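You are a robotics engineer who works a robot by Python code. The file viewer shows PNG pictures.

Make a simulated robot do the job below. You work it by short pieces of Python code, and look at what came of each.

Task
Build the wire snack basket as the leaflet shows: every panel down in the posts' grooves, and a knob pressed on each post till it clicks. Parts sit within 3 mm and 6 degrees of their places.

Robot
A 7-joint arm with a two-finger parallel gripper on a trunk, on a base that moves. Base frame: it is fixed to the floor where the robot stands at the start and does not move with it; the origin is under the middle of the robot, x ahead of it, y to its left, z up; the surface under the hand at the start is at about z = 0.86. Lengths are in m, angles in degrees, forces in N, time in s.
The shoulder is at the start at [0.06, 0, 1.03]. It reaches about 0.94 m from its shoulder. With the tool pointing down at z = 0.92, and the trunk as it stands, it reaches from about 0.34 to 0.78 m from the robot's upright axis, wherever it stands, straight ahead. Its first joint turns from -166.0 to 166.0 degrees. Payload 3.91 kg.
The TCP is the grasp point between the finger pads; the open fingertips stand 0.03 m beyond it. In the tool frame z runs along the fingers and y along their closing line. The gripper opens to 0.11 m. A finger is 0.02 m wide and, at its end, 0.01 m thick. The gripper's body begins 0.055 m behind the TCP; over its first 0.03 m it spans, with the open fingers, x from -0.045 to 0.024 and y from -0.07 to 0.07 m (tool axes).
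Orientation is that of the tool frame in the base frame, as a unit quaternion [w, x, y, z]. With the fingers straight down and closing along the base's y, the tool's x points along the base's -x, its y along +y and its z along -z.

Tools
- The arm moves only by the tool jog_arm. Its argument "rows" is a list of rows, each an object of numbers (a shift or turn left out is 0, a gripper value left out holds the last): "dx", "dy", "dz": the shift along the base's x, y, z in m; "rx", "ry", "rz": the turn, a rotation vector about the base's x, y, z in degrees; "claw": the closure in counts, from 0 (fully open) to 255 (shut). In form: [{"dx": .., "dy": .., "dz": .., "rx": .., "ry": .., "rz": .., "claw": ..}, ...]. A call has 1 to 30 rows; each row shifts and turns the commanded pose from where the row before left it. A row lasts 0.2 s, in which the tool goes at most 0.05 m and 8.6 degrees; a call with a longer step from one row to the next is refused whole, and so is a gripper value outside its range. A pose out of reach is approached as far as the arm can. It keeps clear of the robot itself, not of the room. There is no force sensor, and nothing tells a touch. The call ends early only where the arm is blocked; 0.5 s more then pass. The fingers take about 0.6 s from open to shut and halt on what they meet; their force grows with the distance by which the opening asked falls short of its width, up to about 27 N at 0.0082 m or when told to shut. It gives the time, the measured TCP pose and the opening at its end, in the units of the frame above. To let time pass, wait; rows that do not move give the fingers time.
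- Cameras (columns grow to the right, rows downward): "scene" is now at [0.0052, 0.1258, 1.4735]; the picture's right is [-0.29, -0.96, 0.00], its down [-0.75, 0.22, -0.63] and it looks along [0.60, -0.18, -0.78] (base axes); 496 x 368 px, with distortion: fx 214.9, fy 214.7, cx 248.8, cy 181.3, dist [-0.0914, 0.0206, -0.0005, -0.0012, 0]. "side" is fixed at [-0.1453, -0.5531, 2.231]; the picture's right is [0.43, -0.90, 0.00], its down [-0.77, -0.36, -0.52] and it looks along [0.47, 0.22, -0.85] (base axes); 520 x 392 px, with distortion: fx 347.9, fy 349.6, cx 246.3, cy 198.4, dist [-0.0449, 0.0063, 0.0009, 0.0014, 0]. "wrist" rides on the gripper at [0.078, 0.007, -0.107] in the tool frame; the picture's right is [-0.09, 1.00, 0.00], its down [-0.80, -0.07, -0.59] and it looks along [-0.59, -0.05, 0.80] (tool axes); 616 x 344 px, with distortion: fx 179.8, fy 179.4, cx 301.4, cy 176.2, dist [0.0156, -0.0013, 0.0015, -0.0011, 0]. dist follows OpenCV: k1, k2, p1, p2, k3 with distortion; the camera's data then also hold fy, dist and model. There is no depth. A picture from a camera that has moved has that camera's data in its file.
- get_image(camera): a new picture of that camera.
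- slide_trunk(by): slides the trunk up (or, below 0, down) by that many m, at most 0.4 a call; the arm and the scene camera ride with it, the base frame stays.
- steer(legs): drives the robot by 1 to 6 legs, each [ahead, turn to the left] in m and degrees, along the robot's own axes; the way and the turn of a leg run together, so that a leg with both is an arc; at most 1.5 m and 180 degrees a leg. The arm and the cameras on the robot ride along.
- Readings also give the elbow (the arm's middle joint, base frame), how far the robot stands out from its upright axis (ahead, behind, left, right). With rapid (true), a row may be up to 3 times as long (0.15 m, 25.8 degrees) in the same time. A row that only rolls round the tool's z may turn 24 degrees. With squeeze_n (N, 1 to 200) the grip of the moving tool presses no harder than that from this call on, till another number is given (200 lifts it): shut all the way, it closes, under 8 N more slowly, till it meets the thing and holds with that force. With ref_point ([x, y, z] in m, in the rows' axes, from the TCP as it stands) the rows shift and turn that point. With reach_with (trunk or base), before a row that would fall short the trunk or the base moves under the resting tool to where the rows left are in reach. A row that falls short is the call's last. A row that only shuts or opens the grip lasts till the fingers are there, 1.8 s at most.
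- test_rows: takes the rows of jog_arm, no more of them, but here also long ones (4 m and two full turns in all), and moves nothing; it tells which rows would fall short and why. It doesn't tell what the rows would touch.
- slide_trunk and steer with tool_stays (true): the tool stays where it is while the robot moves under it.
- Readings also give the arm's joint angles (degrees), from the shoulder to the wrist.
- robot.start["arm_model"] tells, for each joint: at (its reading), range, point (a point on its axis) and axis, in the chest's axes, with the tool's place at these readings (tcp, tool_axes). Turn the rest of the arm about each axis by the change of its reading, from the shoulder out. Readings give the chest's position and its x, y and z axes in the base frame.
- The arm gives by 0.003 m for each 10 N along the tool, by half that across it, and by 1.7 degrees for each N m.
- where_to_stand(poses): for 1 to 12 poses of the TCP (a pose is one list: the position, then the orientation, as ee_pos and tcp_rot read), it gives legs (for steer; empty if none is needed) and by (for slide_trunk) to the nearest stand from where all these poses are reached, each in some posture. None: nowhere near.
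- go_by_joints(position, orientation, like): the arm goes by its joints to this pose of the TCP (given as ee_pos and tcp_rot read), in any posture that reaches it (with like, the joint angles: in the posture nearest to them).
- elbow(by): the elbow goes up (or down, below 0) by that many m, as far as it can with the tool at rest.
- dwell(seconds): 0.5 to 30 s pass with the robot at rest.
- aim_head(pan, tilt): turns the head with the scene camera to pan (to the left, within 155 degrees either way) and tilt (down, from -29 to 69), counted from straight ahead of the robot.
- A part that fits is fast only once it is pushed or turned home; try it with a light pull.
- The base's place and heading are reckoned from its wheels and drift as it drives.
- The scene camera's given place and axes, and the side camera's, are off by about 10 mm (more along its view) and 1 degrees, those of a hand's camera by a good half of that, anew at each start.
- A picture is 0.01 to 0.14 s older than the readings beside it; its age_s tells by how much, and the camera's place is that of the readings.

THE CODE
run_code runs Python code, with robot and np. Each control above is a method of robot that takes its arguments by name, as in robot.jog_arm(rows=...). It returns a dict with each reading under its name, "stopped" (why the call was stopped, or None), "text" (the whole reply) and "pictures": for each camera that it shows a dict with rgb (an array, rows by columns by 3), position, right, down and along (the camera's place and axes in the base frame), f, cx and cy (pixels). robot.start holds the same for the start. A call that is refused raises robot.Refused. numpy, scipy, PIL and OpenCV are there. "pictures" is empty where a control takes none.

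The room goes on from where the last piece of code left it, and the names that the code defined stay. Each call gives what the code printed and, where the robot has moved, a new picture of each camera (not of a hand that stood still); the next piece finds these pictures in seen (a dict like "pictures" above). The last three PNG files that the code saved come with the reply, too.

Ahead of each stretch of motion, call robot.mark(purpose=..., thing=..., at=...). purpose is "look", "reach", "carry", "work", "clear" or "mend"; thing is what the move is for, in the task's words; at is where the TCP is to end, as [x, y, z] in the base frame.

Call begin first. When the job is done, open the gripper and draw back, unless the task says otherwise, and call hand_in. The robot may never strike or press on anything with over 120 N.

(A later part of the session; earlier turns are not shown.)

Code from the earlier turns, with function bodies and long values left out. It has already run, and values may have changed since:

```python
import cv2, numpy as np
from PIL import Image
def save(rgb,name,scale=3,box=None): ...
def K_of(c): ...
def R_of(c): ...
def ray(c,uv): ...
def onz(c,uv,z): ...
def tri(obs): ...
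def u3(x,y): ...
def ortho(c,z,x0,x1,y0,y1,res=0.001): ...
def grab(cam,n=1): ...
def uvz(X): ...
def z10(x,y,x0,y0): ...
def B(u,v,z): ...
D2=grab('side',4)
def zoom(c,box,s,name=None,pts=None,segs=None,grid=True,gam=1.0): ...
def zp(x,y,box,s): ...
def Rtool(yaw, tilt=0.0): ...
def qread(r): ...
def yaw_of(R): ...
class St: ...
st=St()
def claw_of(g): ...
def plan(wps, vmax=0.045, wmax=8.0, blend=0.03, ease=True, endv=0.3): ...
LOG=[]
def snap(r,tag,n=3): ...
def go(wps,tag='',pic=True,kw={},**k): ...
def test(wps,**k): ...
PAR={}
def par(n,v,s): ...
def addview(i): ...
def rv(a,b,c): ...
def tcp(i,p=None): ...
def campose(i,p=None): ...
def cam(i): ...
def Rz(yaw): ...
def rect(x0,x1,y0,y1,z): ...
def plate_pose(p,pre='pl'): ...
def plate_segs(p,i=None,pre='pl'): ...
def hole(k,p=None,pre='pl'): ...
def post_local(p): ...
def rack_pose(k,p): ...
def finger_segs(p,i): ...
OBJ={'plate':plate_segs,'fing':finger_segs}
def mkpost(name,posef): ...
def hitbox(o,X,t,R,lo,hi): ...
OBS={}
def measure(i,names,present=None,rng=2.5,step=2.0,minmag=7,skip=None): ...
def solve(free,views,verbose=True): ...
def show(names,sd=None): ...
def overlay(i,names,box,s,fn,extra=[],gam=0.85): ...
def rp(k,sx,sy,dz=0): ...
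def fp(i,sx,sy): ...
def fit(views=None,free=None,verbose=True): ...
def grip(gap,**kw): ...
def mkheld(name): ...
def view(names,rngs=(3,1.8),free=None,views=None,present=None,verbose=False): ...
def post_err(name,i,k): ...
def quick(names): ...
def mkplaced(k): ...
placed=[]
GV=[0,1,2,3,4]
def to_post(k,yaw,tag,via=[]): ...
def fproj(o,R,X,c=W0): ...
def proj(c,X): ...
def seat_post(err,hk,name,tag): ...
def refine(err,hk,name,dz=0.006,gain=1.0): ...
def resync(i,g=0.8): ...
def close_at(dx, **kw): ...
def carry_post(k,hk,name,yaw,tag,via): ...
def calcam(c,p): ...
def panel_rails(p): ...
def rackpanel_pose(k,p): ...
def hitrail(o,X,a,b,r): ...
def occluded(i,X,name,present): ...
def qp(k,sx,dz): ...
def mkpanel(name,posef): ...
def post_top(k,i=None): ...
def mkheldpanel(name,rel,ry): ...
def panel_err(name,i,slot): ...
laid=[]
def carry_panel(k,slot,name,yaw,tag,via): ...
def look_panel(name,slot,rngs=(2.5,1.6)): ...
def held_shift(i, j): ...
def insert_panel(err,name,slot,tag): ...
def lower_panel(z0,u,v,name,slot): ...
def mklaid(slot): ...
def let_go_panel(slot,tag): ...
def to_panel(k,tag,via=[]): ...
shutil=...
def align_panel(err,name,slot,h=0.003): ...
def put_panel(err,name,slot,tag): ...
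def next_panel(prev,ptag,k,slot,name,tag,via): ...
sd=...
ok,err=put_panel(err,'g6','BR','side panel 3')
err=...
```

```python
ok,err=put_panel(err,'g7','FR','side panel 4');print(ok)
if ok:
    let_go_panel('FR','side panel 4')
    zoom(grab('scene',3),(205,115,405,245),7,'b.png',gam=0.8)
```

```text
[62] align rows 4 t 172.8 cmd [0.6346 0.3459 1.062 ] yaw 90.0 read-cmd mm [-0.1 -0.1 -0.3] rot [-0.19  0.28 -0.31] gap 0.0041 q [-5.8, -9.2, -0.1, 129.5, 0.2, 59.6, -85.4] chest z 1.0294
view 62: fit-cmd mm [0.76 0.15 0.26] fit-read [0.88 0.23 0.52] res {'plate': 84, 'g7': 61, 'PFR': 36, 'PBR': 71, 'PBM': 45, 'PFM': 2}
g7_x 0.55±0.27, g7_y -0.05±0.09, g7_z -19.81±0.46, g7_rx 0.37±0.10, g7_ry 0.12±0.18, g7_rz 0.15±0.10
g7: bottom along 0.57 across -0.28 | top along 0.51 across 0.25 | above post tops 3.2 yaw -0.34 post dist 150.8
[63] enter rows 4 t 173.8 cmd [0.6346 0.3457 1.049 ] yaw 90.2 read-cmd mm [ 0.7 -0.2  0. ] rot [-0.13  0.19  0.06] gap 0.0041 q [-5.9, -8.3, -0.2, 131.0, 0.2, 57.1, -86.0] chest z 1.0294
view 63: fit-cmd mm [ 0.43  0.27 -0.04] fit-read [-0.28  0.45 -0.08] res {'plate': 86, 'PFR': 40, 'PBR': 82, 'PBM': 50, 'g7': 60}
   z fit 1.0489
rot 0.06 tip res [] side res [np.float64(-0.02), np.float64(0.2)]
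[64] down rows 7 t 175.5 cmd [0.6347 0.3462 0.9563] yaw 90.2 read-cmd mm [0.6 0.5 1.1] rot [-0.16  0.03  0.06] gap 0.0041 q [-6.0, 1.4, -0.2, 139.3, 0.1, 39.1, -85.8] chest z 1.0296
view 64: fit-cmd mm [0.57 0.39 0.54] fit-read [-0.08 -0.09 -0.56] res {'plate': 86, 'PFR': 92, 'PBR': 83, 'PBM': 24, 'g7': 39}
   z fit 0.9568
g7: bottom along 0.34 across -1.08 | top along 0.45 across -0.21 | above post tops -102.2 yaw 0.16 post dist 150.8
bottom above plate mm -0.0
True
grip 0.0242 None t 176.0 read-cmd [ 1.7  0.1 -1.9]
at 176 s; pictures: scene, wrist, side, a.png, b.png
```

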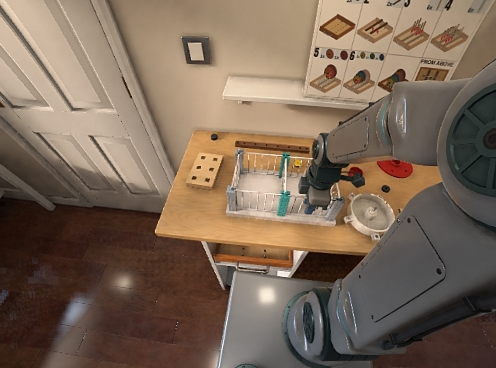

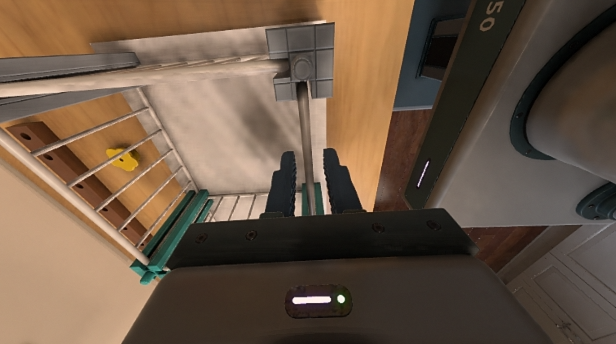

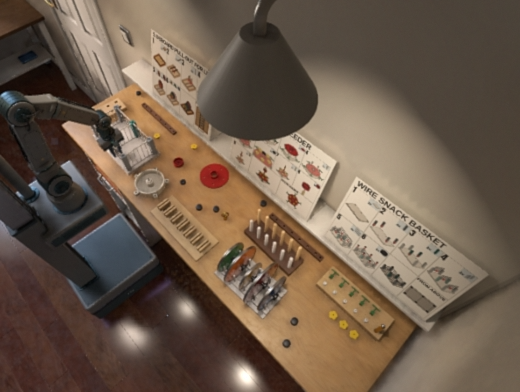

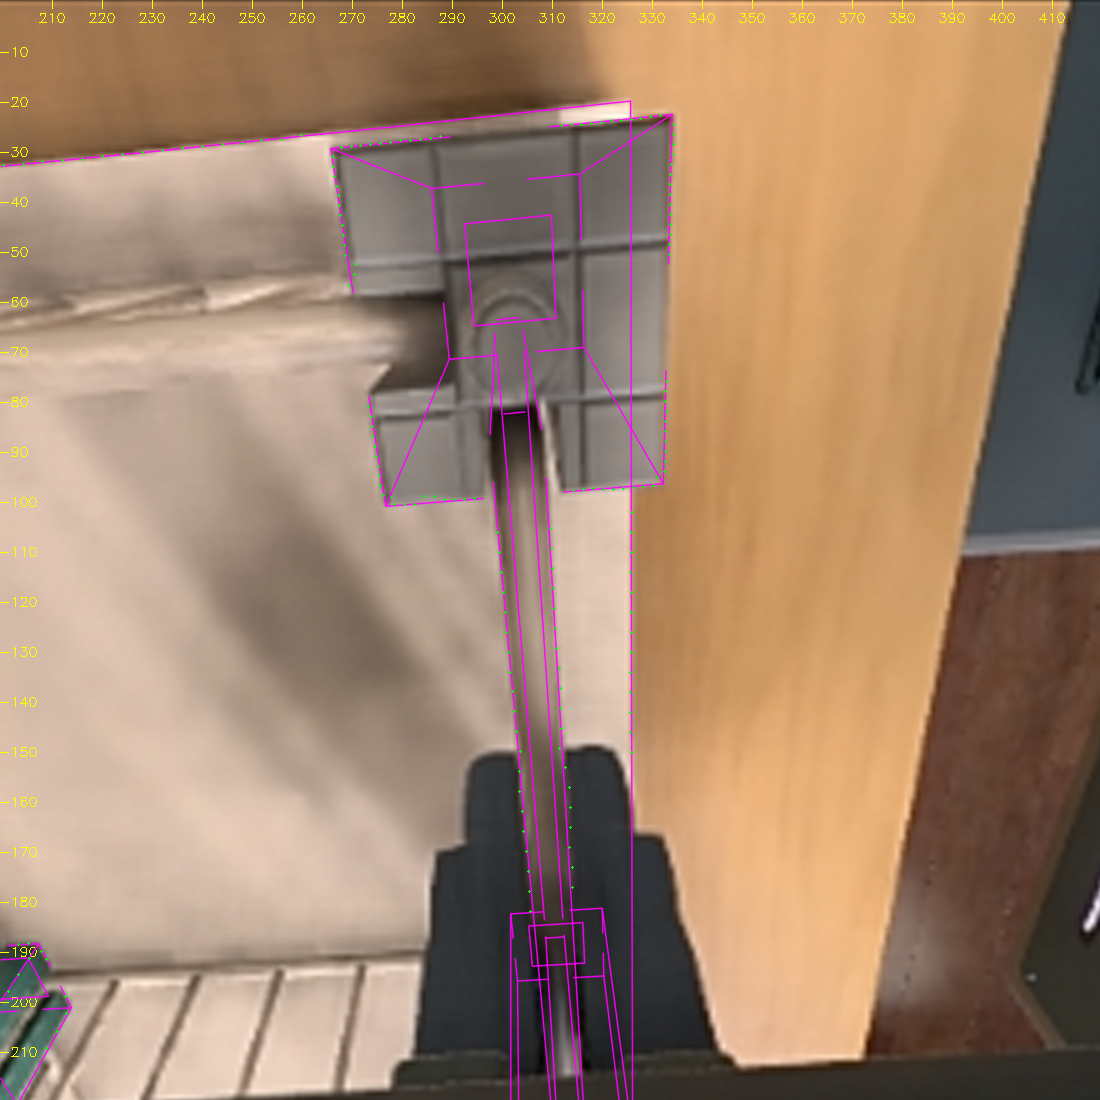

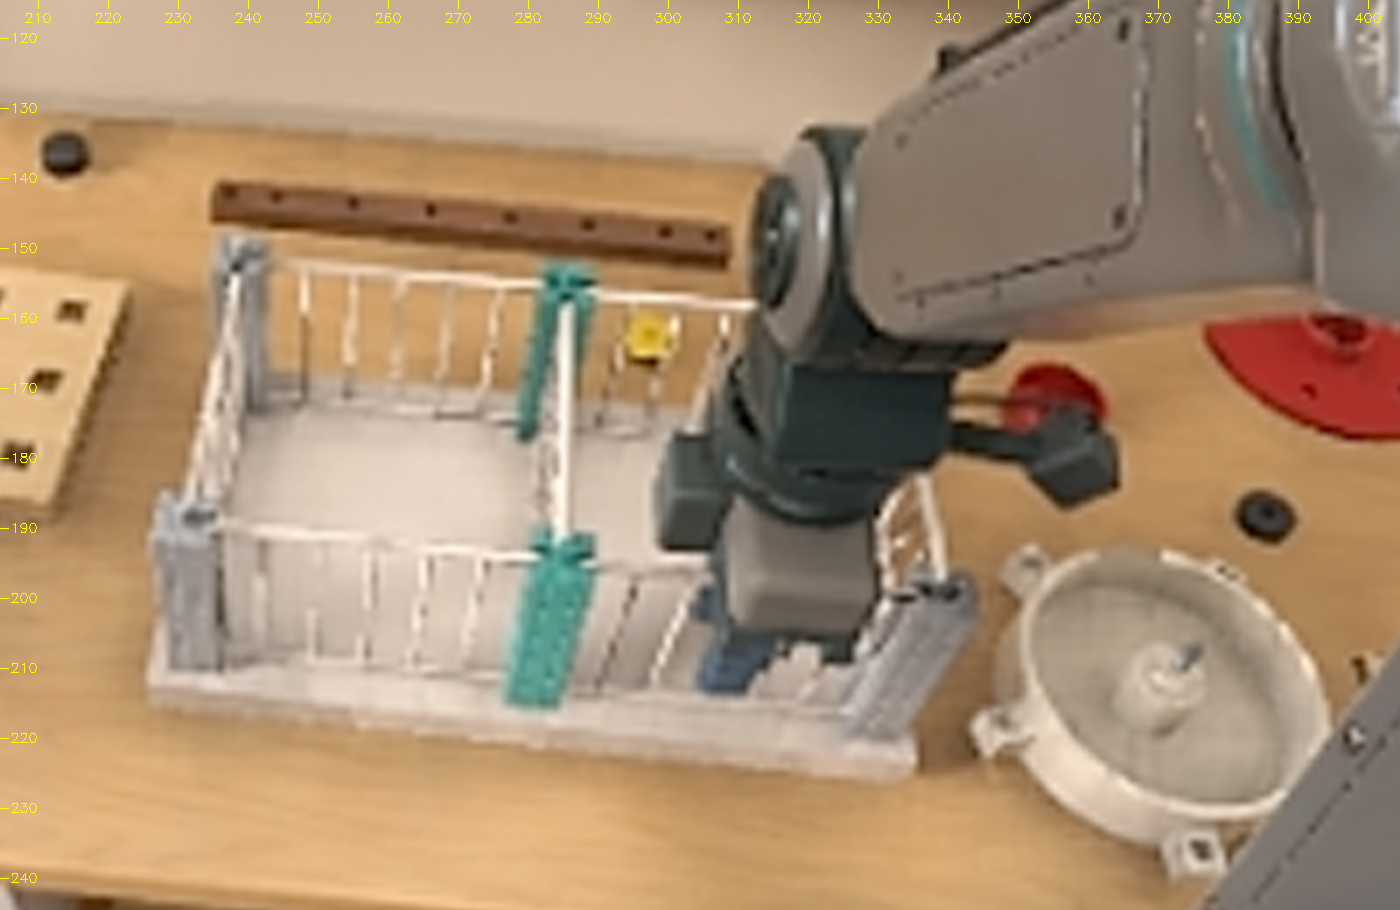

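```python
par('kn_R',0.014,0.003);par('kn_h',0.014,0.004);par('kn_c',0.002,0.001);par('be_z',0.861,0.002)
KPOSE={}
def mkknob(name,posef):
    KPOSE[name]=posef
    def f(p,i):
        t,a=posef(p,i);o,_=campose(i,p);w=o-t;D=np.linalg.norm(w);w=w/D
        e1=np.cross(a,w);e1/=np.linalg.norm(e1);e2=np.cross(w,e1);ph=(np.arange(20)+.5)*2*np.pi/20
        n0=np.cos(ph)[:,None]*e1+np.sin(ph)[:,None]*e2;n=n0;rho=p['kn_c']
        for _ in range(2):
            na=n@a;npp=n-na[:,None]*a;npp/=np.linalg.norm(npp,axis=1,keepdims=True)
            s=(p['kn_R']-rho)*npp+(p['kn_h']/2-rho)*np.sign(na)[:,None]*a+rho*n
            k=((s*n).sum(1)/D)[:,None];n=n0*np.sqrt(1-k*k)+w*k
        tg=np.cross(w,n0);return np.stack([t+s-tg*D*0.0108,t+s+tg*D*0.0108],1)
    OBJ[name]=f
def benchknob(n,u,v,s=0.01):
    par(n+'_u',u,s);par(n+'_v',v,s)
    mkknob(n,lambda p,i,n=n:(B(p[n+'_u'],p[n+'_v'],p['be_z']+p['kn_h']/2),np.array([0,0,1.])))
KO={'K1':[(0,(82,172)),(29,(249,182.5)),(36,(26,152)),(44,(26.5,184))],'K2':[(0,(76.5,189)),(29,(225,204)),(36,(24,176)),(44,(22,212))],
    'K3':[(0,(86.5,234.5)),(36,(44.5,231.5)),(44,(49.5,271.5))],'K4':[(1,(325,193.5)),(16,(125,135)),(23,(533,61.5)),(26,(311,200.5)),(46,(234.5,200.5))]}
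for n,ob in KO.items():
    X,e=tri([(cam(i),np.array(px)) for i,px in ob]);print(n,uvz(X),e);benchknob(n,*uvz(X)[0][:2])
KV={'K1':[0,36,44],'K2':[0,29,36,44],'K3':[0,36,44],'K4':[1,16,23,26,46]}
if 44 not in GV: GV.append(44)
for rng in(4,2.5,1.5):
    for n,vs in KV.items():
        for i in vs: measure(i,[n],present=[],rng=rng,minmag=15)
    sd=fit(GV,None,False)
show(['kn_R','kn_h','kn_c','be_z']+[n+'_'+a for n in KO for a in 'uv'],sd)
ims=[]
for n,i in(('K4',16),('K4',23),('K4',26),('K2',29),('K1',44),('K3',44)):
    c=proj(cam(i),KPOSE[n](PAR,i)[0])[0].astype(int);overlay(i,[n],(c[0]-28,c[1]-24,c[0]+28,c[1]+24),8,'t.png',gam=0.6);ims.append(np.array(Image.open('t.png')))
Image.fromarray(np.vstack([np.hstack(ims[:3]),np.hstack(ims[3:])])).save('a.png')
import os;os.remove('t.png')
LV={'LLx':[36,37,46,51],'LMx':[41,42,44,56,61],'LRx':[56,61,64],'LBLx':[51,52],'LBRx':[61,62,64]}
for rng in(2.5,1.5):
    for n,vs in LV.items():
        for i in vs: measure(i,[n],present=placed+[n],rng=rng)
    s2=solve([n+'_'+a for n in LV for a in('dx','dy','dz','rx','ry','rz')],[i for vs in LV.values() for i in vs],False)
for n in LV: show([n+'_'+a for a in('dx','dy','dz','rx','ry','rz')],s2)
for n in placed: show([n+'_'+a for a in('du','dv','rx','ry','y')],sd)
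```

```text
K1 [[0.1646 0.4654 0.865 ]] [array([-0.68, -0.39]), array([0.1, 0.5]), array([0.49, 0.42]), array([ 0.53, -0.52])]
K2 [[0.1028 0.5169 0.8637]] [array([-0.45,  0.5 ]), array([0.04, 0.61]), array([-0.24, -0.43]), array([ 1.24, -1.09])]
K3 [[-0.0123  0.6893  0.8696]] [array([-0.16,  0.17]), array([ 0.26, -0.25]), array([-0.06,  0.07])]
K4 [[0.9963 0.6892 0.8634]] [array([0.23, 0.16]), array([ 0.09, -0.12]), array([-1.6 ,  0.32]), array([-0.22,  0.02]), array([-0.27,  0.24])]
kn_R 14.34±0.08, kn_h 13.38±0.35, kn_c 1.16±0.42, be_z 856.99±0.41, K1_u 163.48±0.46, K1_v 466.11±0.28, K2_u 102.33±0.49, K2_v 517.28±0.33, K3_u -25.08±0.72, K3_v 695.44±0.52, K4_u 996.29±0.22, K4_v 688.28±0.35
LLx_dx -0.01±1.00, LLx_dy 1.08±0.66, LLx_dz -0.45±0.87, LLx_rx 0.44±0.15, LLx_ry -0.20±0.45, LLx_rz 0.33±0.32
LMx_dx -0.00±1.00, LMx_dy 0.38±0.10, LMx_dz 1.37±0.08, LMx_rx 0.43±0.05, LMx_ry 0.17±0.16, LMx_rz 0.17±0.16
LRx_dx -0.00±1.00, LRx_dy -0.79±0.04, LRx_dz 2.17±0.55, LRx_rx 0.40±0.05, LRx_ry -0.37±0.57, LRx_rz -0.02±0.04
LBLx_dx 0.01±1.00, LBLx_dy -0.68±0.74, LBLx_dz -0.76±0.96, LBLx_rx -0.29±0.17, LBLx_ry -0.24±0.50, LBLx_rz -0.10±0.37
LBRx_dx -0.00±1.00, LBRx_dy 0.05±0.15, LBRx_dz 0.92±0.10, LBRx_rx -0.52±0.07, LBRx_ry -0.05±0.14, LBRx_rz -0.09±0.17
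PFL_du -0.05±0.11, PFL_dv -0.36±0.07, PFL_rx -0.12±0.06, PFL_ry -0.08±0.05, PFL_y -0.15±0.13
PFR_du -0.09±0.09, PFR_dv 0.07±0.07, PFR_rx 0.16±0.05, PFR_ry -0.17±0.04, PFR_y -0.31±0.08
PBR_du -0.42±0.12, PBR_dv -0.14±0.12, PBR_rx -0.21±0.08, PBR_ry -0.11±0.08, PBR_y 0.79±0.21
PBL_du 0.50±0.14, PBL_dv -0.28±0.10, PBL_rx 0.15±0.09, PBL_ry -0.26±0.07, PBL_y 0.82±0.17
PBM_du 0.11±0.10, PBM_dv 0.08±0.10, PBM_rx 0.02±0.06, PBM_ry -0.19±0.07, PBM_y -0.22±0.16
PFM_du 0.37±0.08, PFM_dv -0.33±0.06, PFM_rx -0.01±0.05, PFM_ry -0.08±0.04, PFM_y -0.07±0.10
at 176 s; pictures: a.png
```

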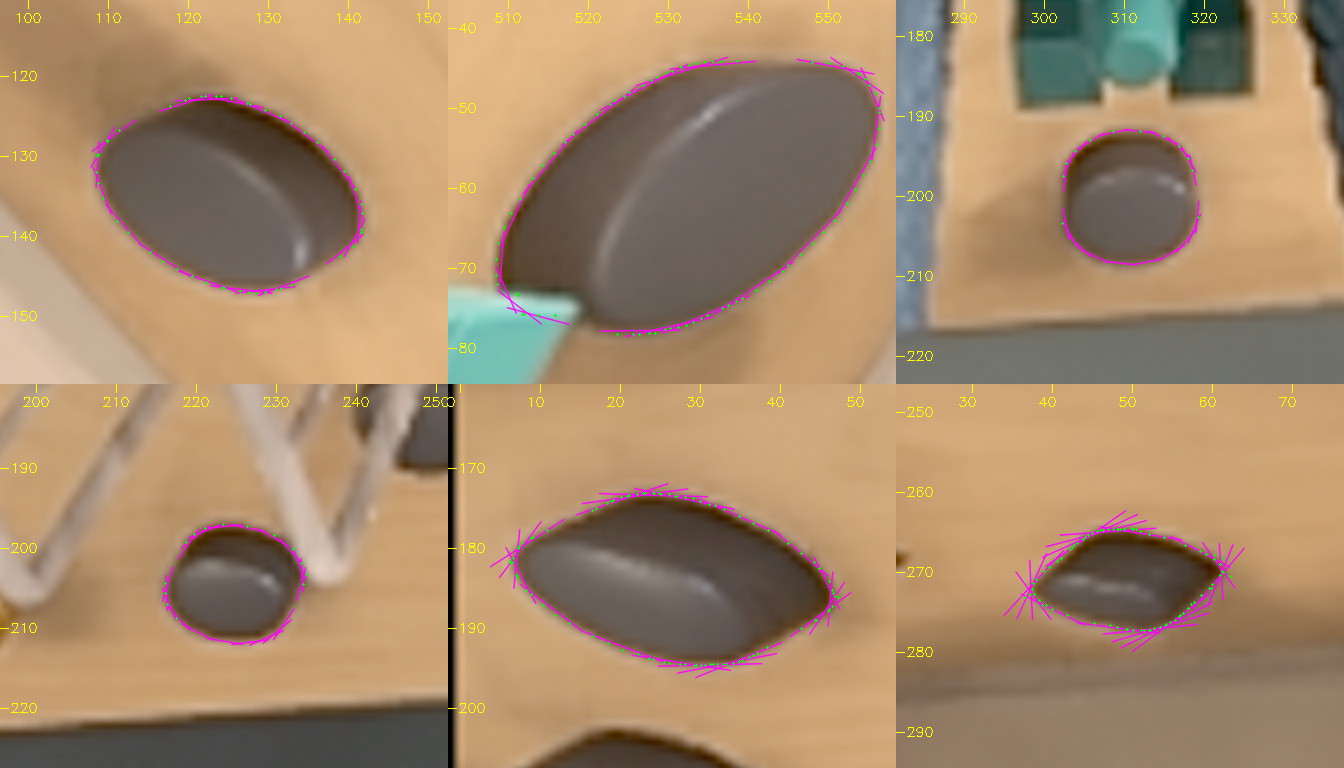

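```python
def circ(c,r,n=16,col=(255,0,255)):
    a=np.linspace(0,2*np.pi,n+1);q=c+r*np.c_[np.cos(a),np.sin(a),0*a];return [(q[j],q[j+1],col) for j in range(n)]
ims=[]
for i,t in((23,rack_pose('LB',PAR)[0]),(26,post_top('BL')),(27,post_top('FL'))):
    c=proj(cam(i),t+[0,0,.005])[0].astype(int)
    ims.append(zoom(cam(i),(c[0]-30,c[1]-25,c[0]+30,c[1]+25),9,None,None,circ(t,0.004)+circ(t+[0,0,.010],0.004,col=(0,255,255))))
Image.fromarray(np.hstack(ims)).save('a.png')
X,e=tri([(cam(0),np.array((53.5,192))),(cam(29),np.array((191,208)))]);print('ornament base',uvz(X),e)
X,e=tri([(cam(0),np.array((32.5,204))),(cam(29),np.array((180,227)))]);print('ornament top',uvz(X),e)
im=[zoom(cam(i),(0,200,200,344),4) for i in(51,61,49,46)]
Image.fromarray(np.vstack([np.hstack(im[:2]),np.hstack(im[2:])])).save('b.png')
```

```text
ornament base [[0.0307 0.5215 0.8614]] [array([-0.25,  0.47]), array([ 0.21, -0.63])]
ornament top [[0.0371 0.5185 0.9101]] [array([-0.56,  0.72]), array([ 0.45, -1.03])]
at 176 s; pictures: a.png, b.png
```

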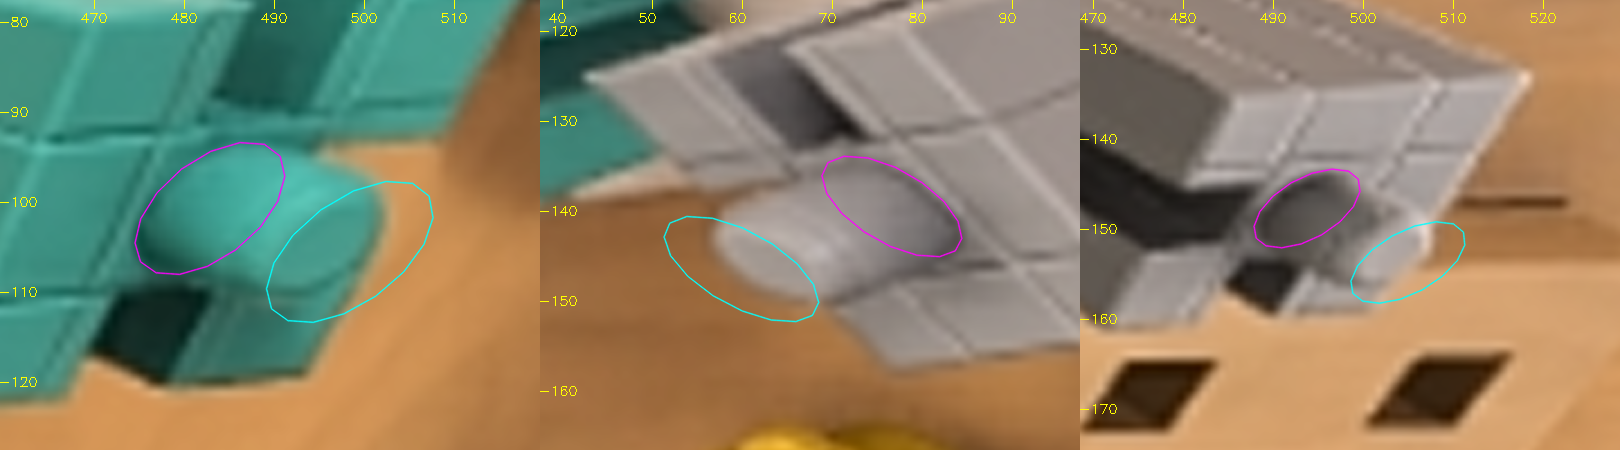

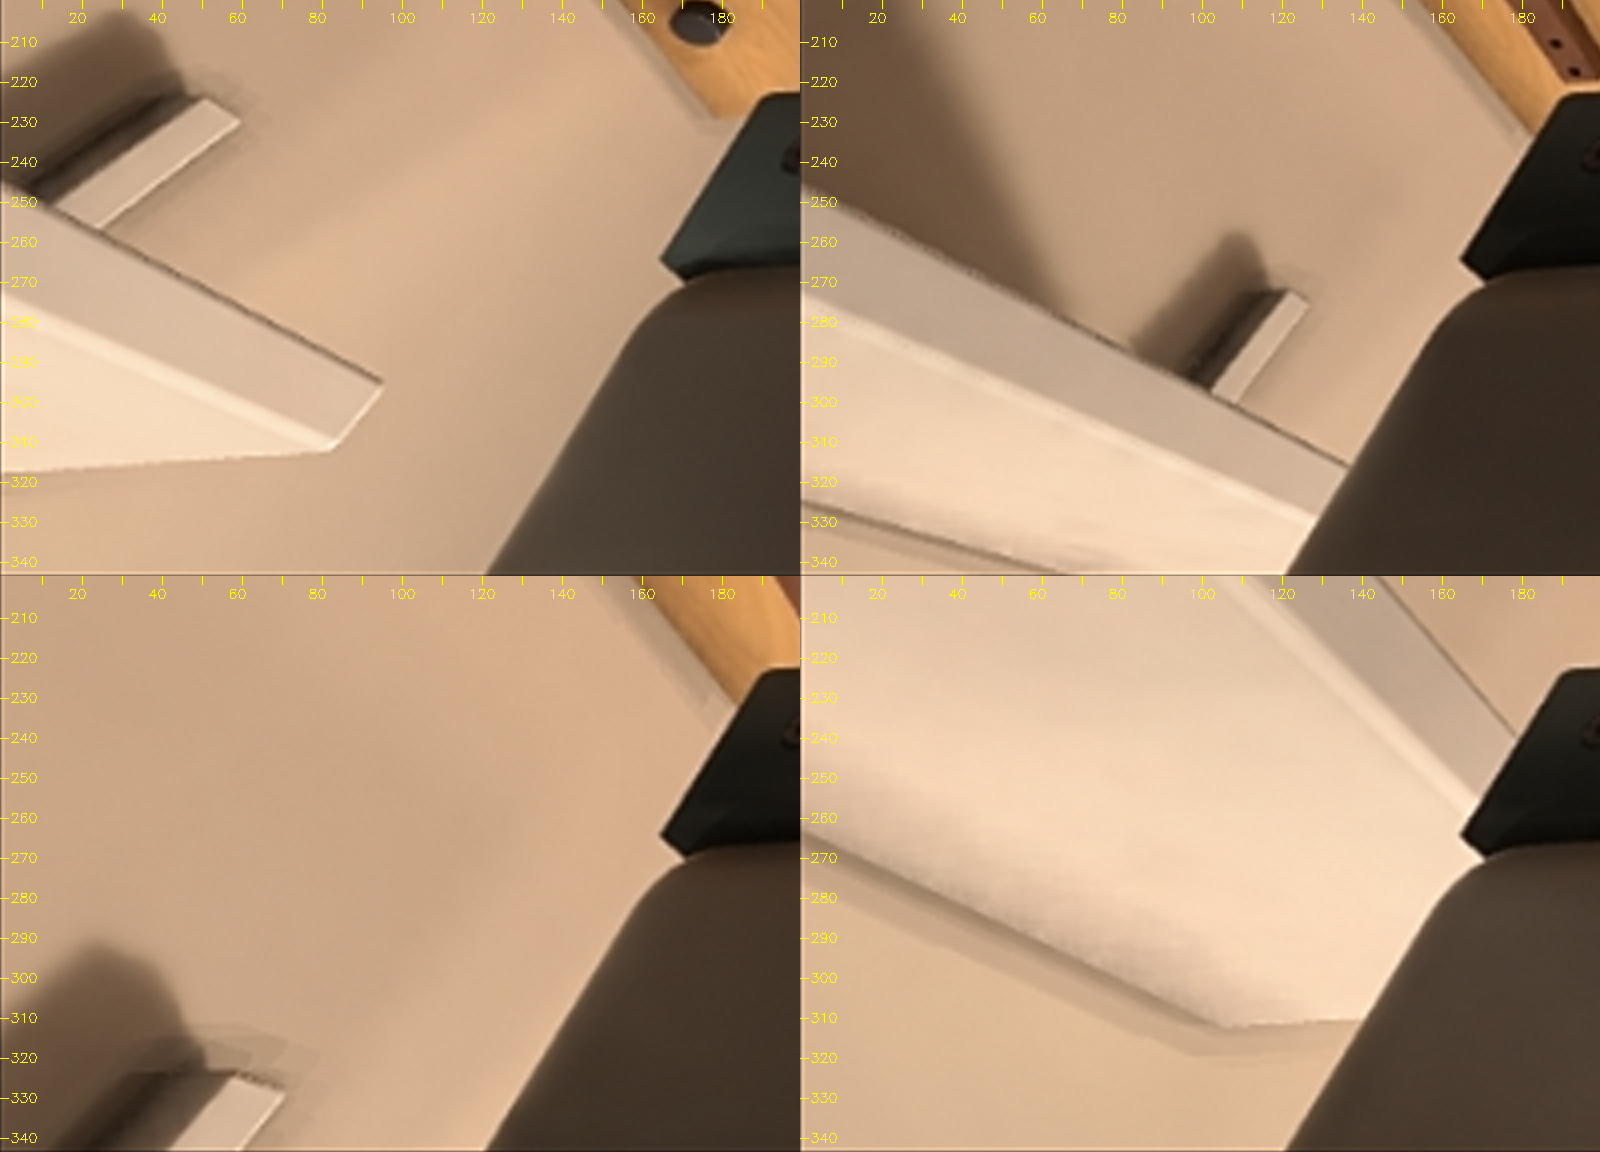

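```python
def line_vz(obs):
    A=[];b=[]
    for c,px in obs:
        d=uvz(ray(c,[px]))[0];o=uvz(c['position'])[0];n=np.array([d[2],-d[1]]);n/=np.linalg.norm(n);A.append(n);b.append(n@o[1:])
    x=np.linalg.lstsq(np.array(A),np.array(b),rcond=None)[0];return x,np.array(A)@x-b
print('shelf bottom edge',line_vz([(cam(51),(95,295)),(cam(51),(1,245)),(cam(46),(143,200)),(cam(46),(178,239)),(cam(0),(1,307.8)),(cam(0),(147,297))]))
print('shelf top edge',line_vz([(cam(51),(82,312)),(cam(51),(1,275)),(cam(46),(110,200)),(cam(46),(168,258)),(cam(0),(1,317)),(cam(0),(140,308))]))
x,_=line_vz([(cam(51),(95,295)),(cam(46),(143,200)),(cam(0),(147,297))]);print('shelf end',uvz(onz(cam(51),[(95.5,295)],x[1])))
print('wall',uvz(onz(cam(51),[(177,229),(160,207)],0.857)))
print('bracket',uvz(tri([(cam(51),np.array((59.5,230))),(cam(61),np.array((127,275.5))),(cam(49),np.array((70.5,329.5)))])[0]))
ZK=PAR['be_z']+0.003+PAR['fz']
def to_knob(n,yaw,tag,via=[],gap=0.046):
    u,v=PAR[n+'_u'],PAR[n+'_v']
    robot.mark(purpose='reach',thing=tag,at=B(u,v,ZK).tolist())
    wps=via+[(u,v,0.955,yaw,gap,0),(u,v,ZK+0.001)]
    rows,T=plan(wps,blend=0.03); tx=robot.test_rows(rows=rows[:30])['text']
    if 'every row' not in tx: print(tx); return
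    go(wps,'at '+tag,blend=0.03,endv=0.22)
    return look_knob(n)
def look_knob(n,rngs=(5,2.5,1.5)):
    GV.append(len(LOG)-1)
    i,sd=view(['fing',n],views=GV,rngs=rngs)
    show(['kn_R','kn_h','kn_c','be_z',n+'_u',n+'_v'],sd)
    t,R=tcp(i);d=KPOSE[n](PAR,i)[0]-t;print('knob centre in tool mm',1000*d@R,'in bench',1000*uvz(d)[0])
    overlay(i,[n,'fing'],(250,105,370,205),8,'a.png',gam=0.6); return d
d=to_knob('K1',0,'knob 1',via=[(None,None,1.06),(0.42,0.40,1.06,45,0.046)])
```

```text
shelf bottom edge (array([0.6127, 1.0933]), array([-0.0018, -0.0018,  0.0001, -0.0007,  0.0026,  0.0016]))
shelf top edge (array([0.6106, 1.1098]), array([-0.0015, -0.0022, -0.0005, -0.0004,  0.002 ,  0.0025]))
shelf end [[0.9213 0.6093 1.0923]]
wall [[1.0949 0.7373 0.857 ]
 [1.0054 0.7358 0.857 ]]
bracket [[0.8963 0.727  1.0092]]
[65] at knob 1 rows 17 t 179.8 cmd [0.1635 0.4661 0.891 ] yaw 0.0 read-cmd mm [-0.6 -0.  -2. ] rot [-0.11  0.02  0.02] gap 0.0462 q [31.3, 49.2, -24.3, 77.7, 21.7, 57.6, -61.1] chest z 1.0318
view 65: fit-cmd mm [-0.63 -0.03 -2.04] fit-read [-0.   -0.02 -0.02] res {'fing': 22, 'K1': 3}
kn_R 14.34±0.08, kn_h 13.39±0.35, kn_c 1.17±0.42, be_z 856.84±0.41, K1_u 163.41±0.45, K1_v 466.12±0.28
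knob centre in tool mm [-0.0024  0.5848 25.4455] in bench [  0.5682   0.0426 -25.4458]
at 180 s; pictures: scene, wrist, side, a.png
```

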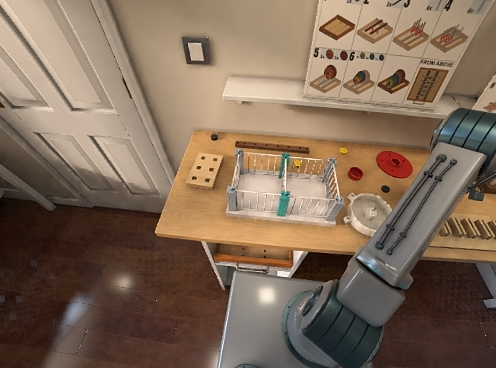

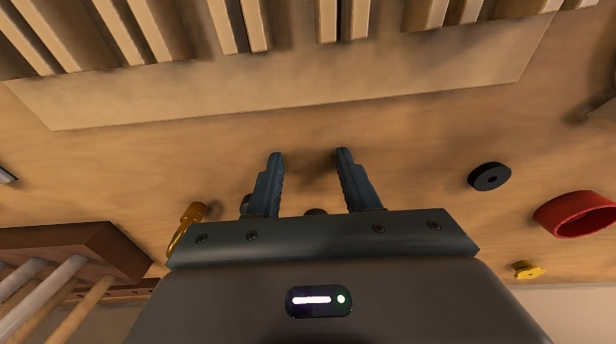

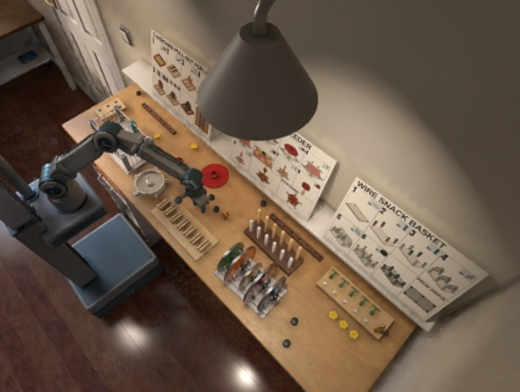

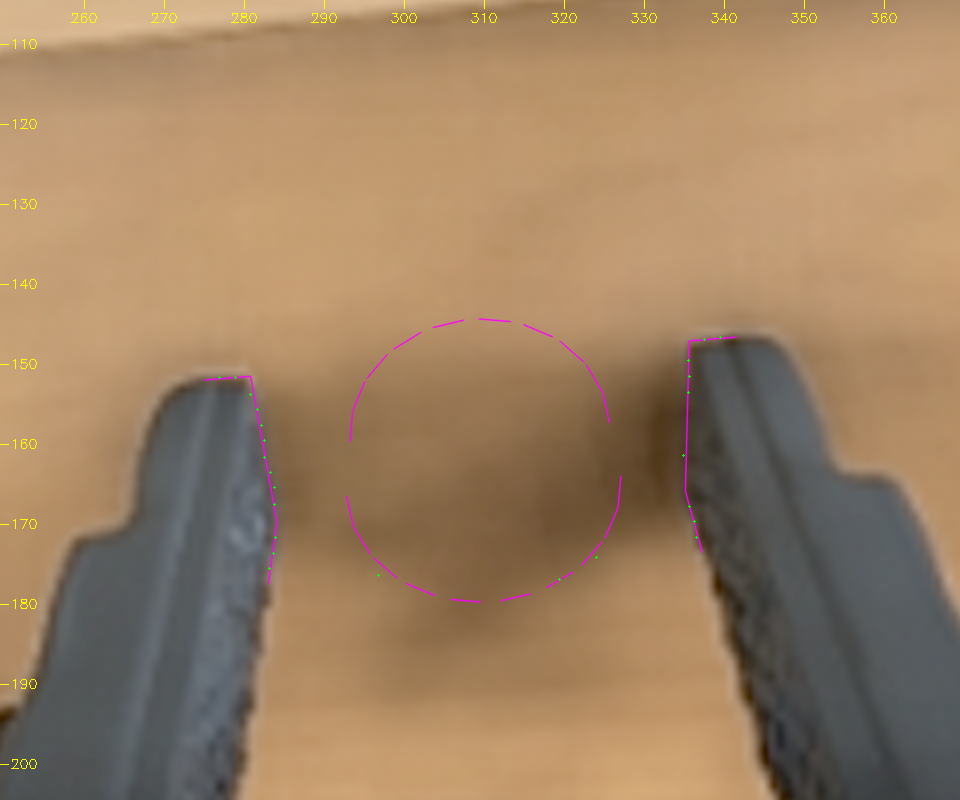

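```python
OBS.pop((65,'K1'),None)
Dn=grab('side',4)
a=zoom(D2,(160,150,280,250),7);b=zoom(Dn,(160,150,280,250),7);Image.fromarray(np.hstack([a,b])).save('a.png')
zoom(cam(65),(150,130,400,240),6,'b.png',gam=0.6)
print(uvz(onz(cam(65),[(315,208.5),(247,194.5),(489,176)],0.857)))
ims=[]
for i in(40,45,50,55,60):
    ims.append(zoom(cam(i),(200,130,520,240),3,None,[proj(cam(i),KPOSE[n](PAR,i)[0])[0] for n in('K1','K2')],gam=0.7))
Image.fromarray(np.vstack(ims)).save('c.png')
```

```text
[[0.1656 0.5311 0.857 ]
 [0.0962 0.5038 0.857 ]
 [0.332  0.5002 0.857 ]]
at 180 s; pictures: a.png, b.png, c.png
```

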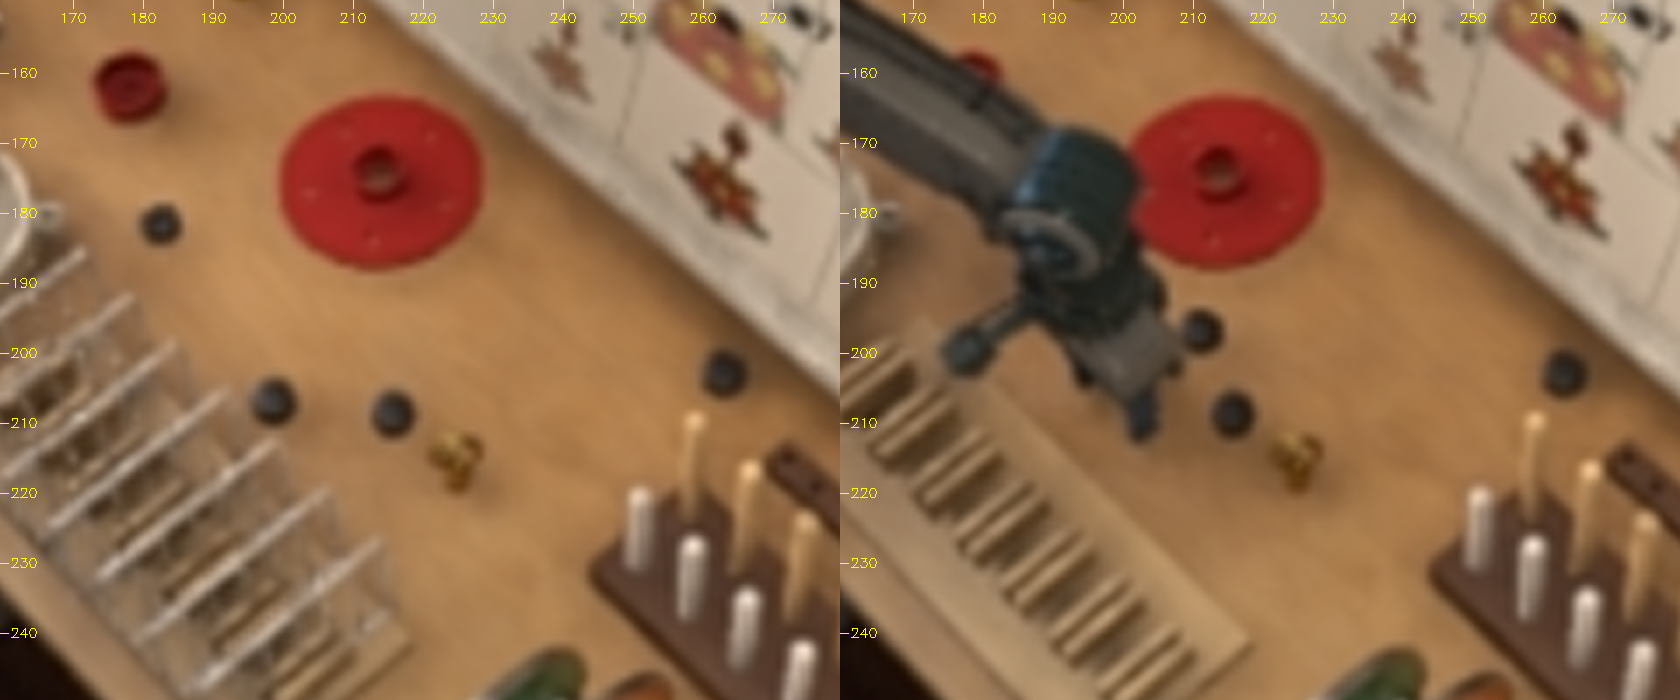

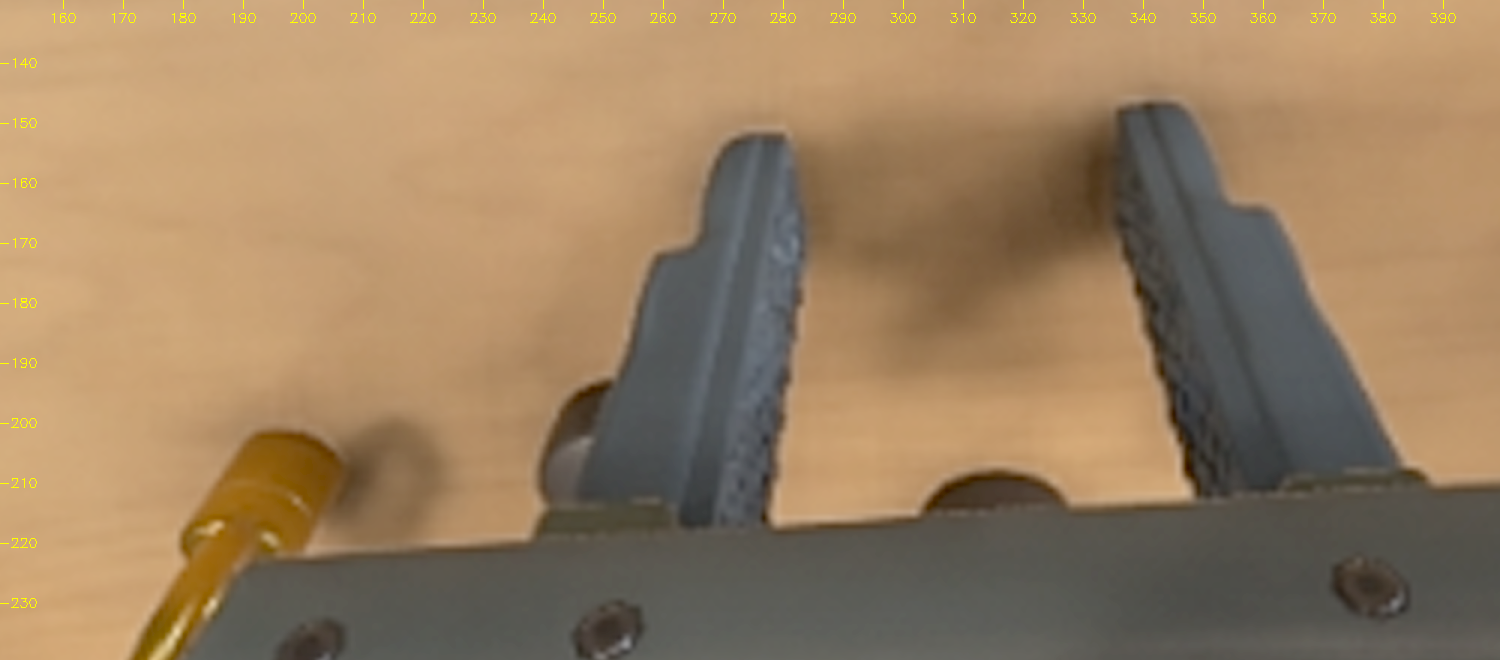

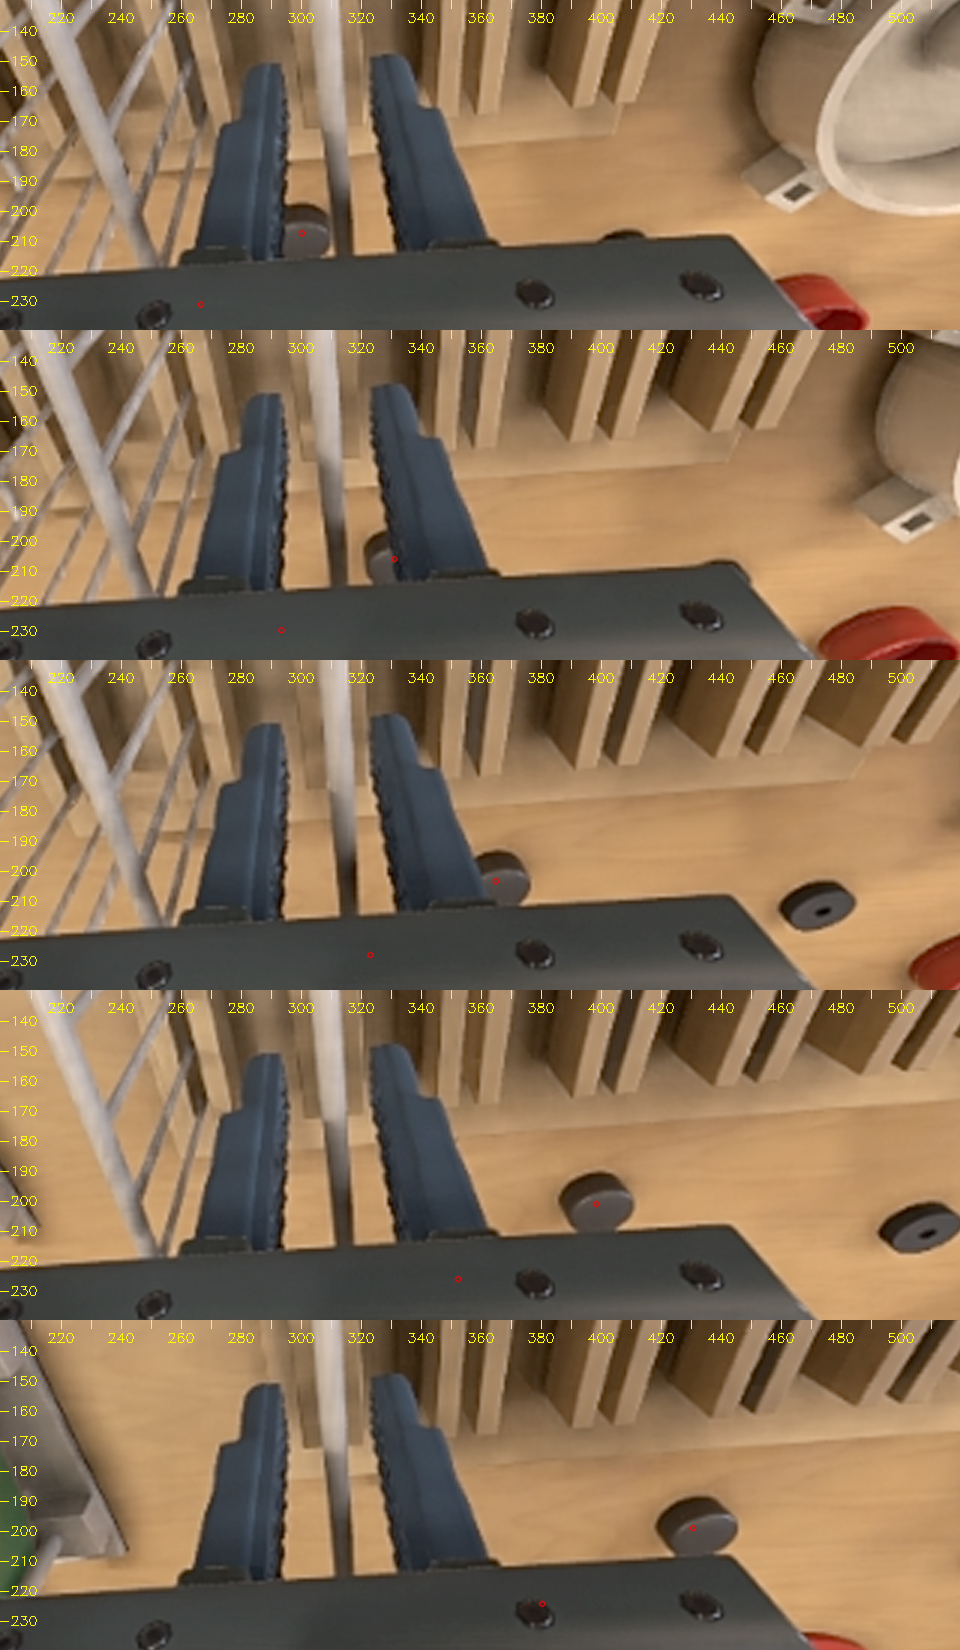

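```python
benchknob('K1b',0.166,0.5455,0.005)
def knob_rel(tilt):
    th=np.radians(tilt);xk=0.004*min(1,max(0,(tilt-15)/30))
    return np.array([xk,0,PAR['fz']+((0.0096-xk)*np.sin(th)-0.0042)/np.cos(th)])
def knob_tcp(c,yaw,tilt): return uvz(c-Rtool(yaw,tilt).apply(knob_rel(tilt)))[0]
print('tool z in bench axes at tilt 15',uvz(Rtool(0,15).apply([0,0,1])))
resync(65,0.6)
g=knob_tcp(KPOSE['K1b'](PAR,0)[0],0,15);print(g)
robot.mark(purpose='mend',thing='knob 1, which has moved',at=B(*g).tolist())
wps=[(None,None,0.93),(g[0],g[1],g[2]+0.035,0,0.05,15)]
test(wps+[(g[0],g[1],g[2])])
go(wps,'hover knob 1',vmax=0.03,blend=0.015)
d=look_knob('K1b',(8,4,2,1.5))
```

```text
tool z in bench axes at tilt 15 [[-0.      0.2588 -0.9659]]
[0.166  0.5382 0.891 ]
5 every row is in reach
[66] hover knob 1 rows 6 t 181.6 cmd [0.166  0.5382 0.926 ] yaw 0.0 read-cmd mm [0.4 1.7 1.1] rot [-0.07 -0.01 -0.03] gap 0.0501 q [34.3, 47.6, -17.3, 73.1, 29.7, 53.5, -62.8] chest z 1.0318
view 66: fit-cmd mm [0.4  1.67 0.4 ] fit-read [-0.01  0.   -0.74] res {'fing': 25, 'K1b': 20}
kn_R 14.37±0.08, kn_h 13.30±0.35, kn_c 1.12±0.41, be_z 857.03±0.41, K1b_u 166.42±0.63, K1b_v 545.39±0.78
knob centre in tool mm [10.843  -0.0081 61.9868] in bench [  0.0155   5.5667 -62.6813]
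at 182 s; pictures: scene, wrist, side, a.png
```

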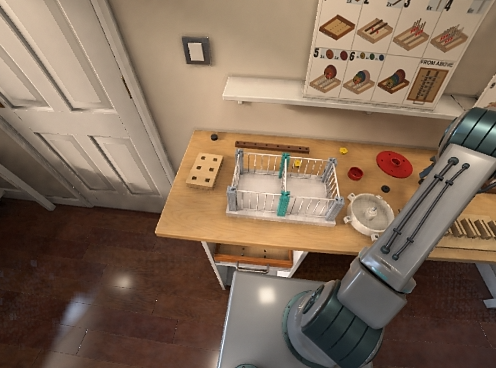

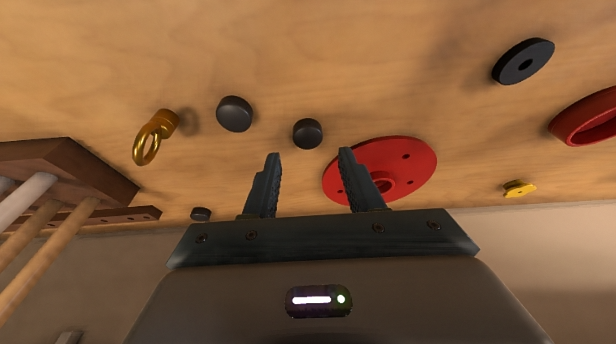

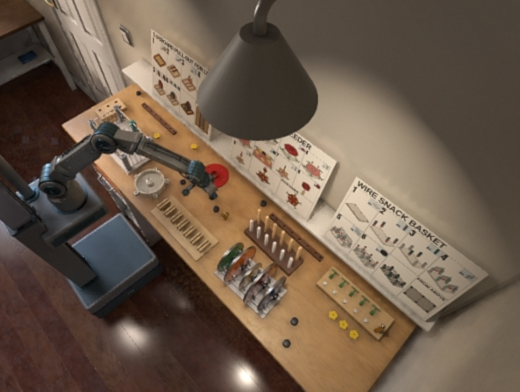

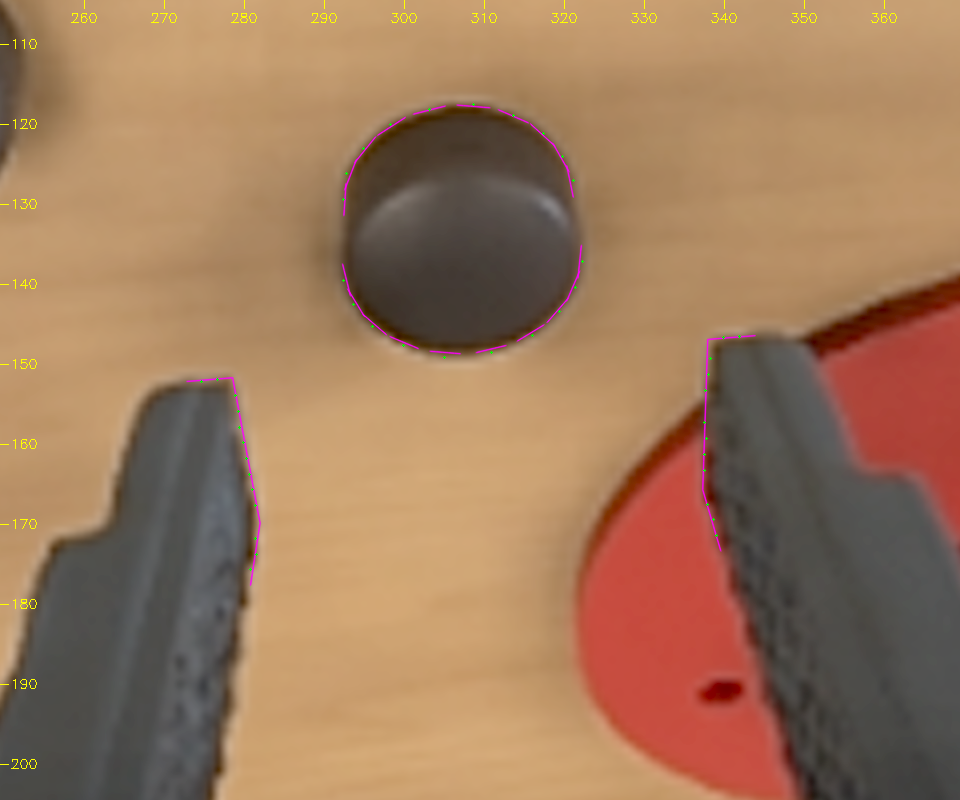

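```python
def down_knob(n):
    resync(len(LOG)-1,0.6)
    g=knob_tcp(KPOSE[n](PAR,0)[0],st.yaw,st.tilt)
    go([(g[0],g[1],g[2]+0.02),(g[0],g[1],g[2]+0.0005)],'at knob',vmax=0.014,blend=0.005)
    return look_knob(n,(3,2,1.5))
robot.mark(purpose='reach',thing='knob 1',at=B(*g).tolist())
d=down_knob('K1b');print(1000*knob_rel(15))
```

```text
[67] at knob rows 4 t 182.7 cmd [0.1664 0.538  0.8916] yaw 0.0 read-cmd mm [ 0.1 -0.5 -0.5] rot [-0.08 -0.04  0.19] gap 0.0501 q [34.9, 49.8, -16.0, 74.8, 30.6, 49.7, -64.4] chest z 1.0318
view 67: fit-cmd mm [ 0.39 -0.07 -0.75] fit-read [ 0.31  0.44 -0.27] res {'fing': 25, 'K1b': 19}
kn_R 14.37±0.07, kn_h 13.23±0.34, kn_c 1.02±0.41, be_z 857.18±0.40, K1b_u 166.04±0.44, K1b_v 544.63±0.60
knob centre in tool mm [ 0.6335 -0.7686 27.8311] in bench [ -0.7655   6.6603 -27.0299]
[ 0.      0.     28.3575]
at 183 s; pictures: scene, wrist, side, a.png
```

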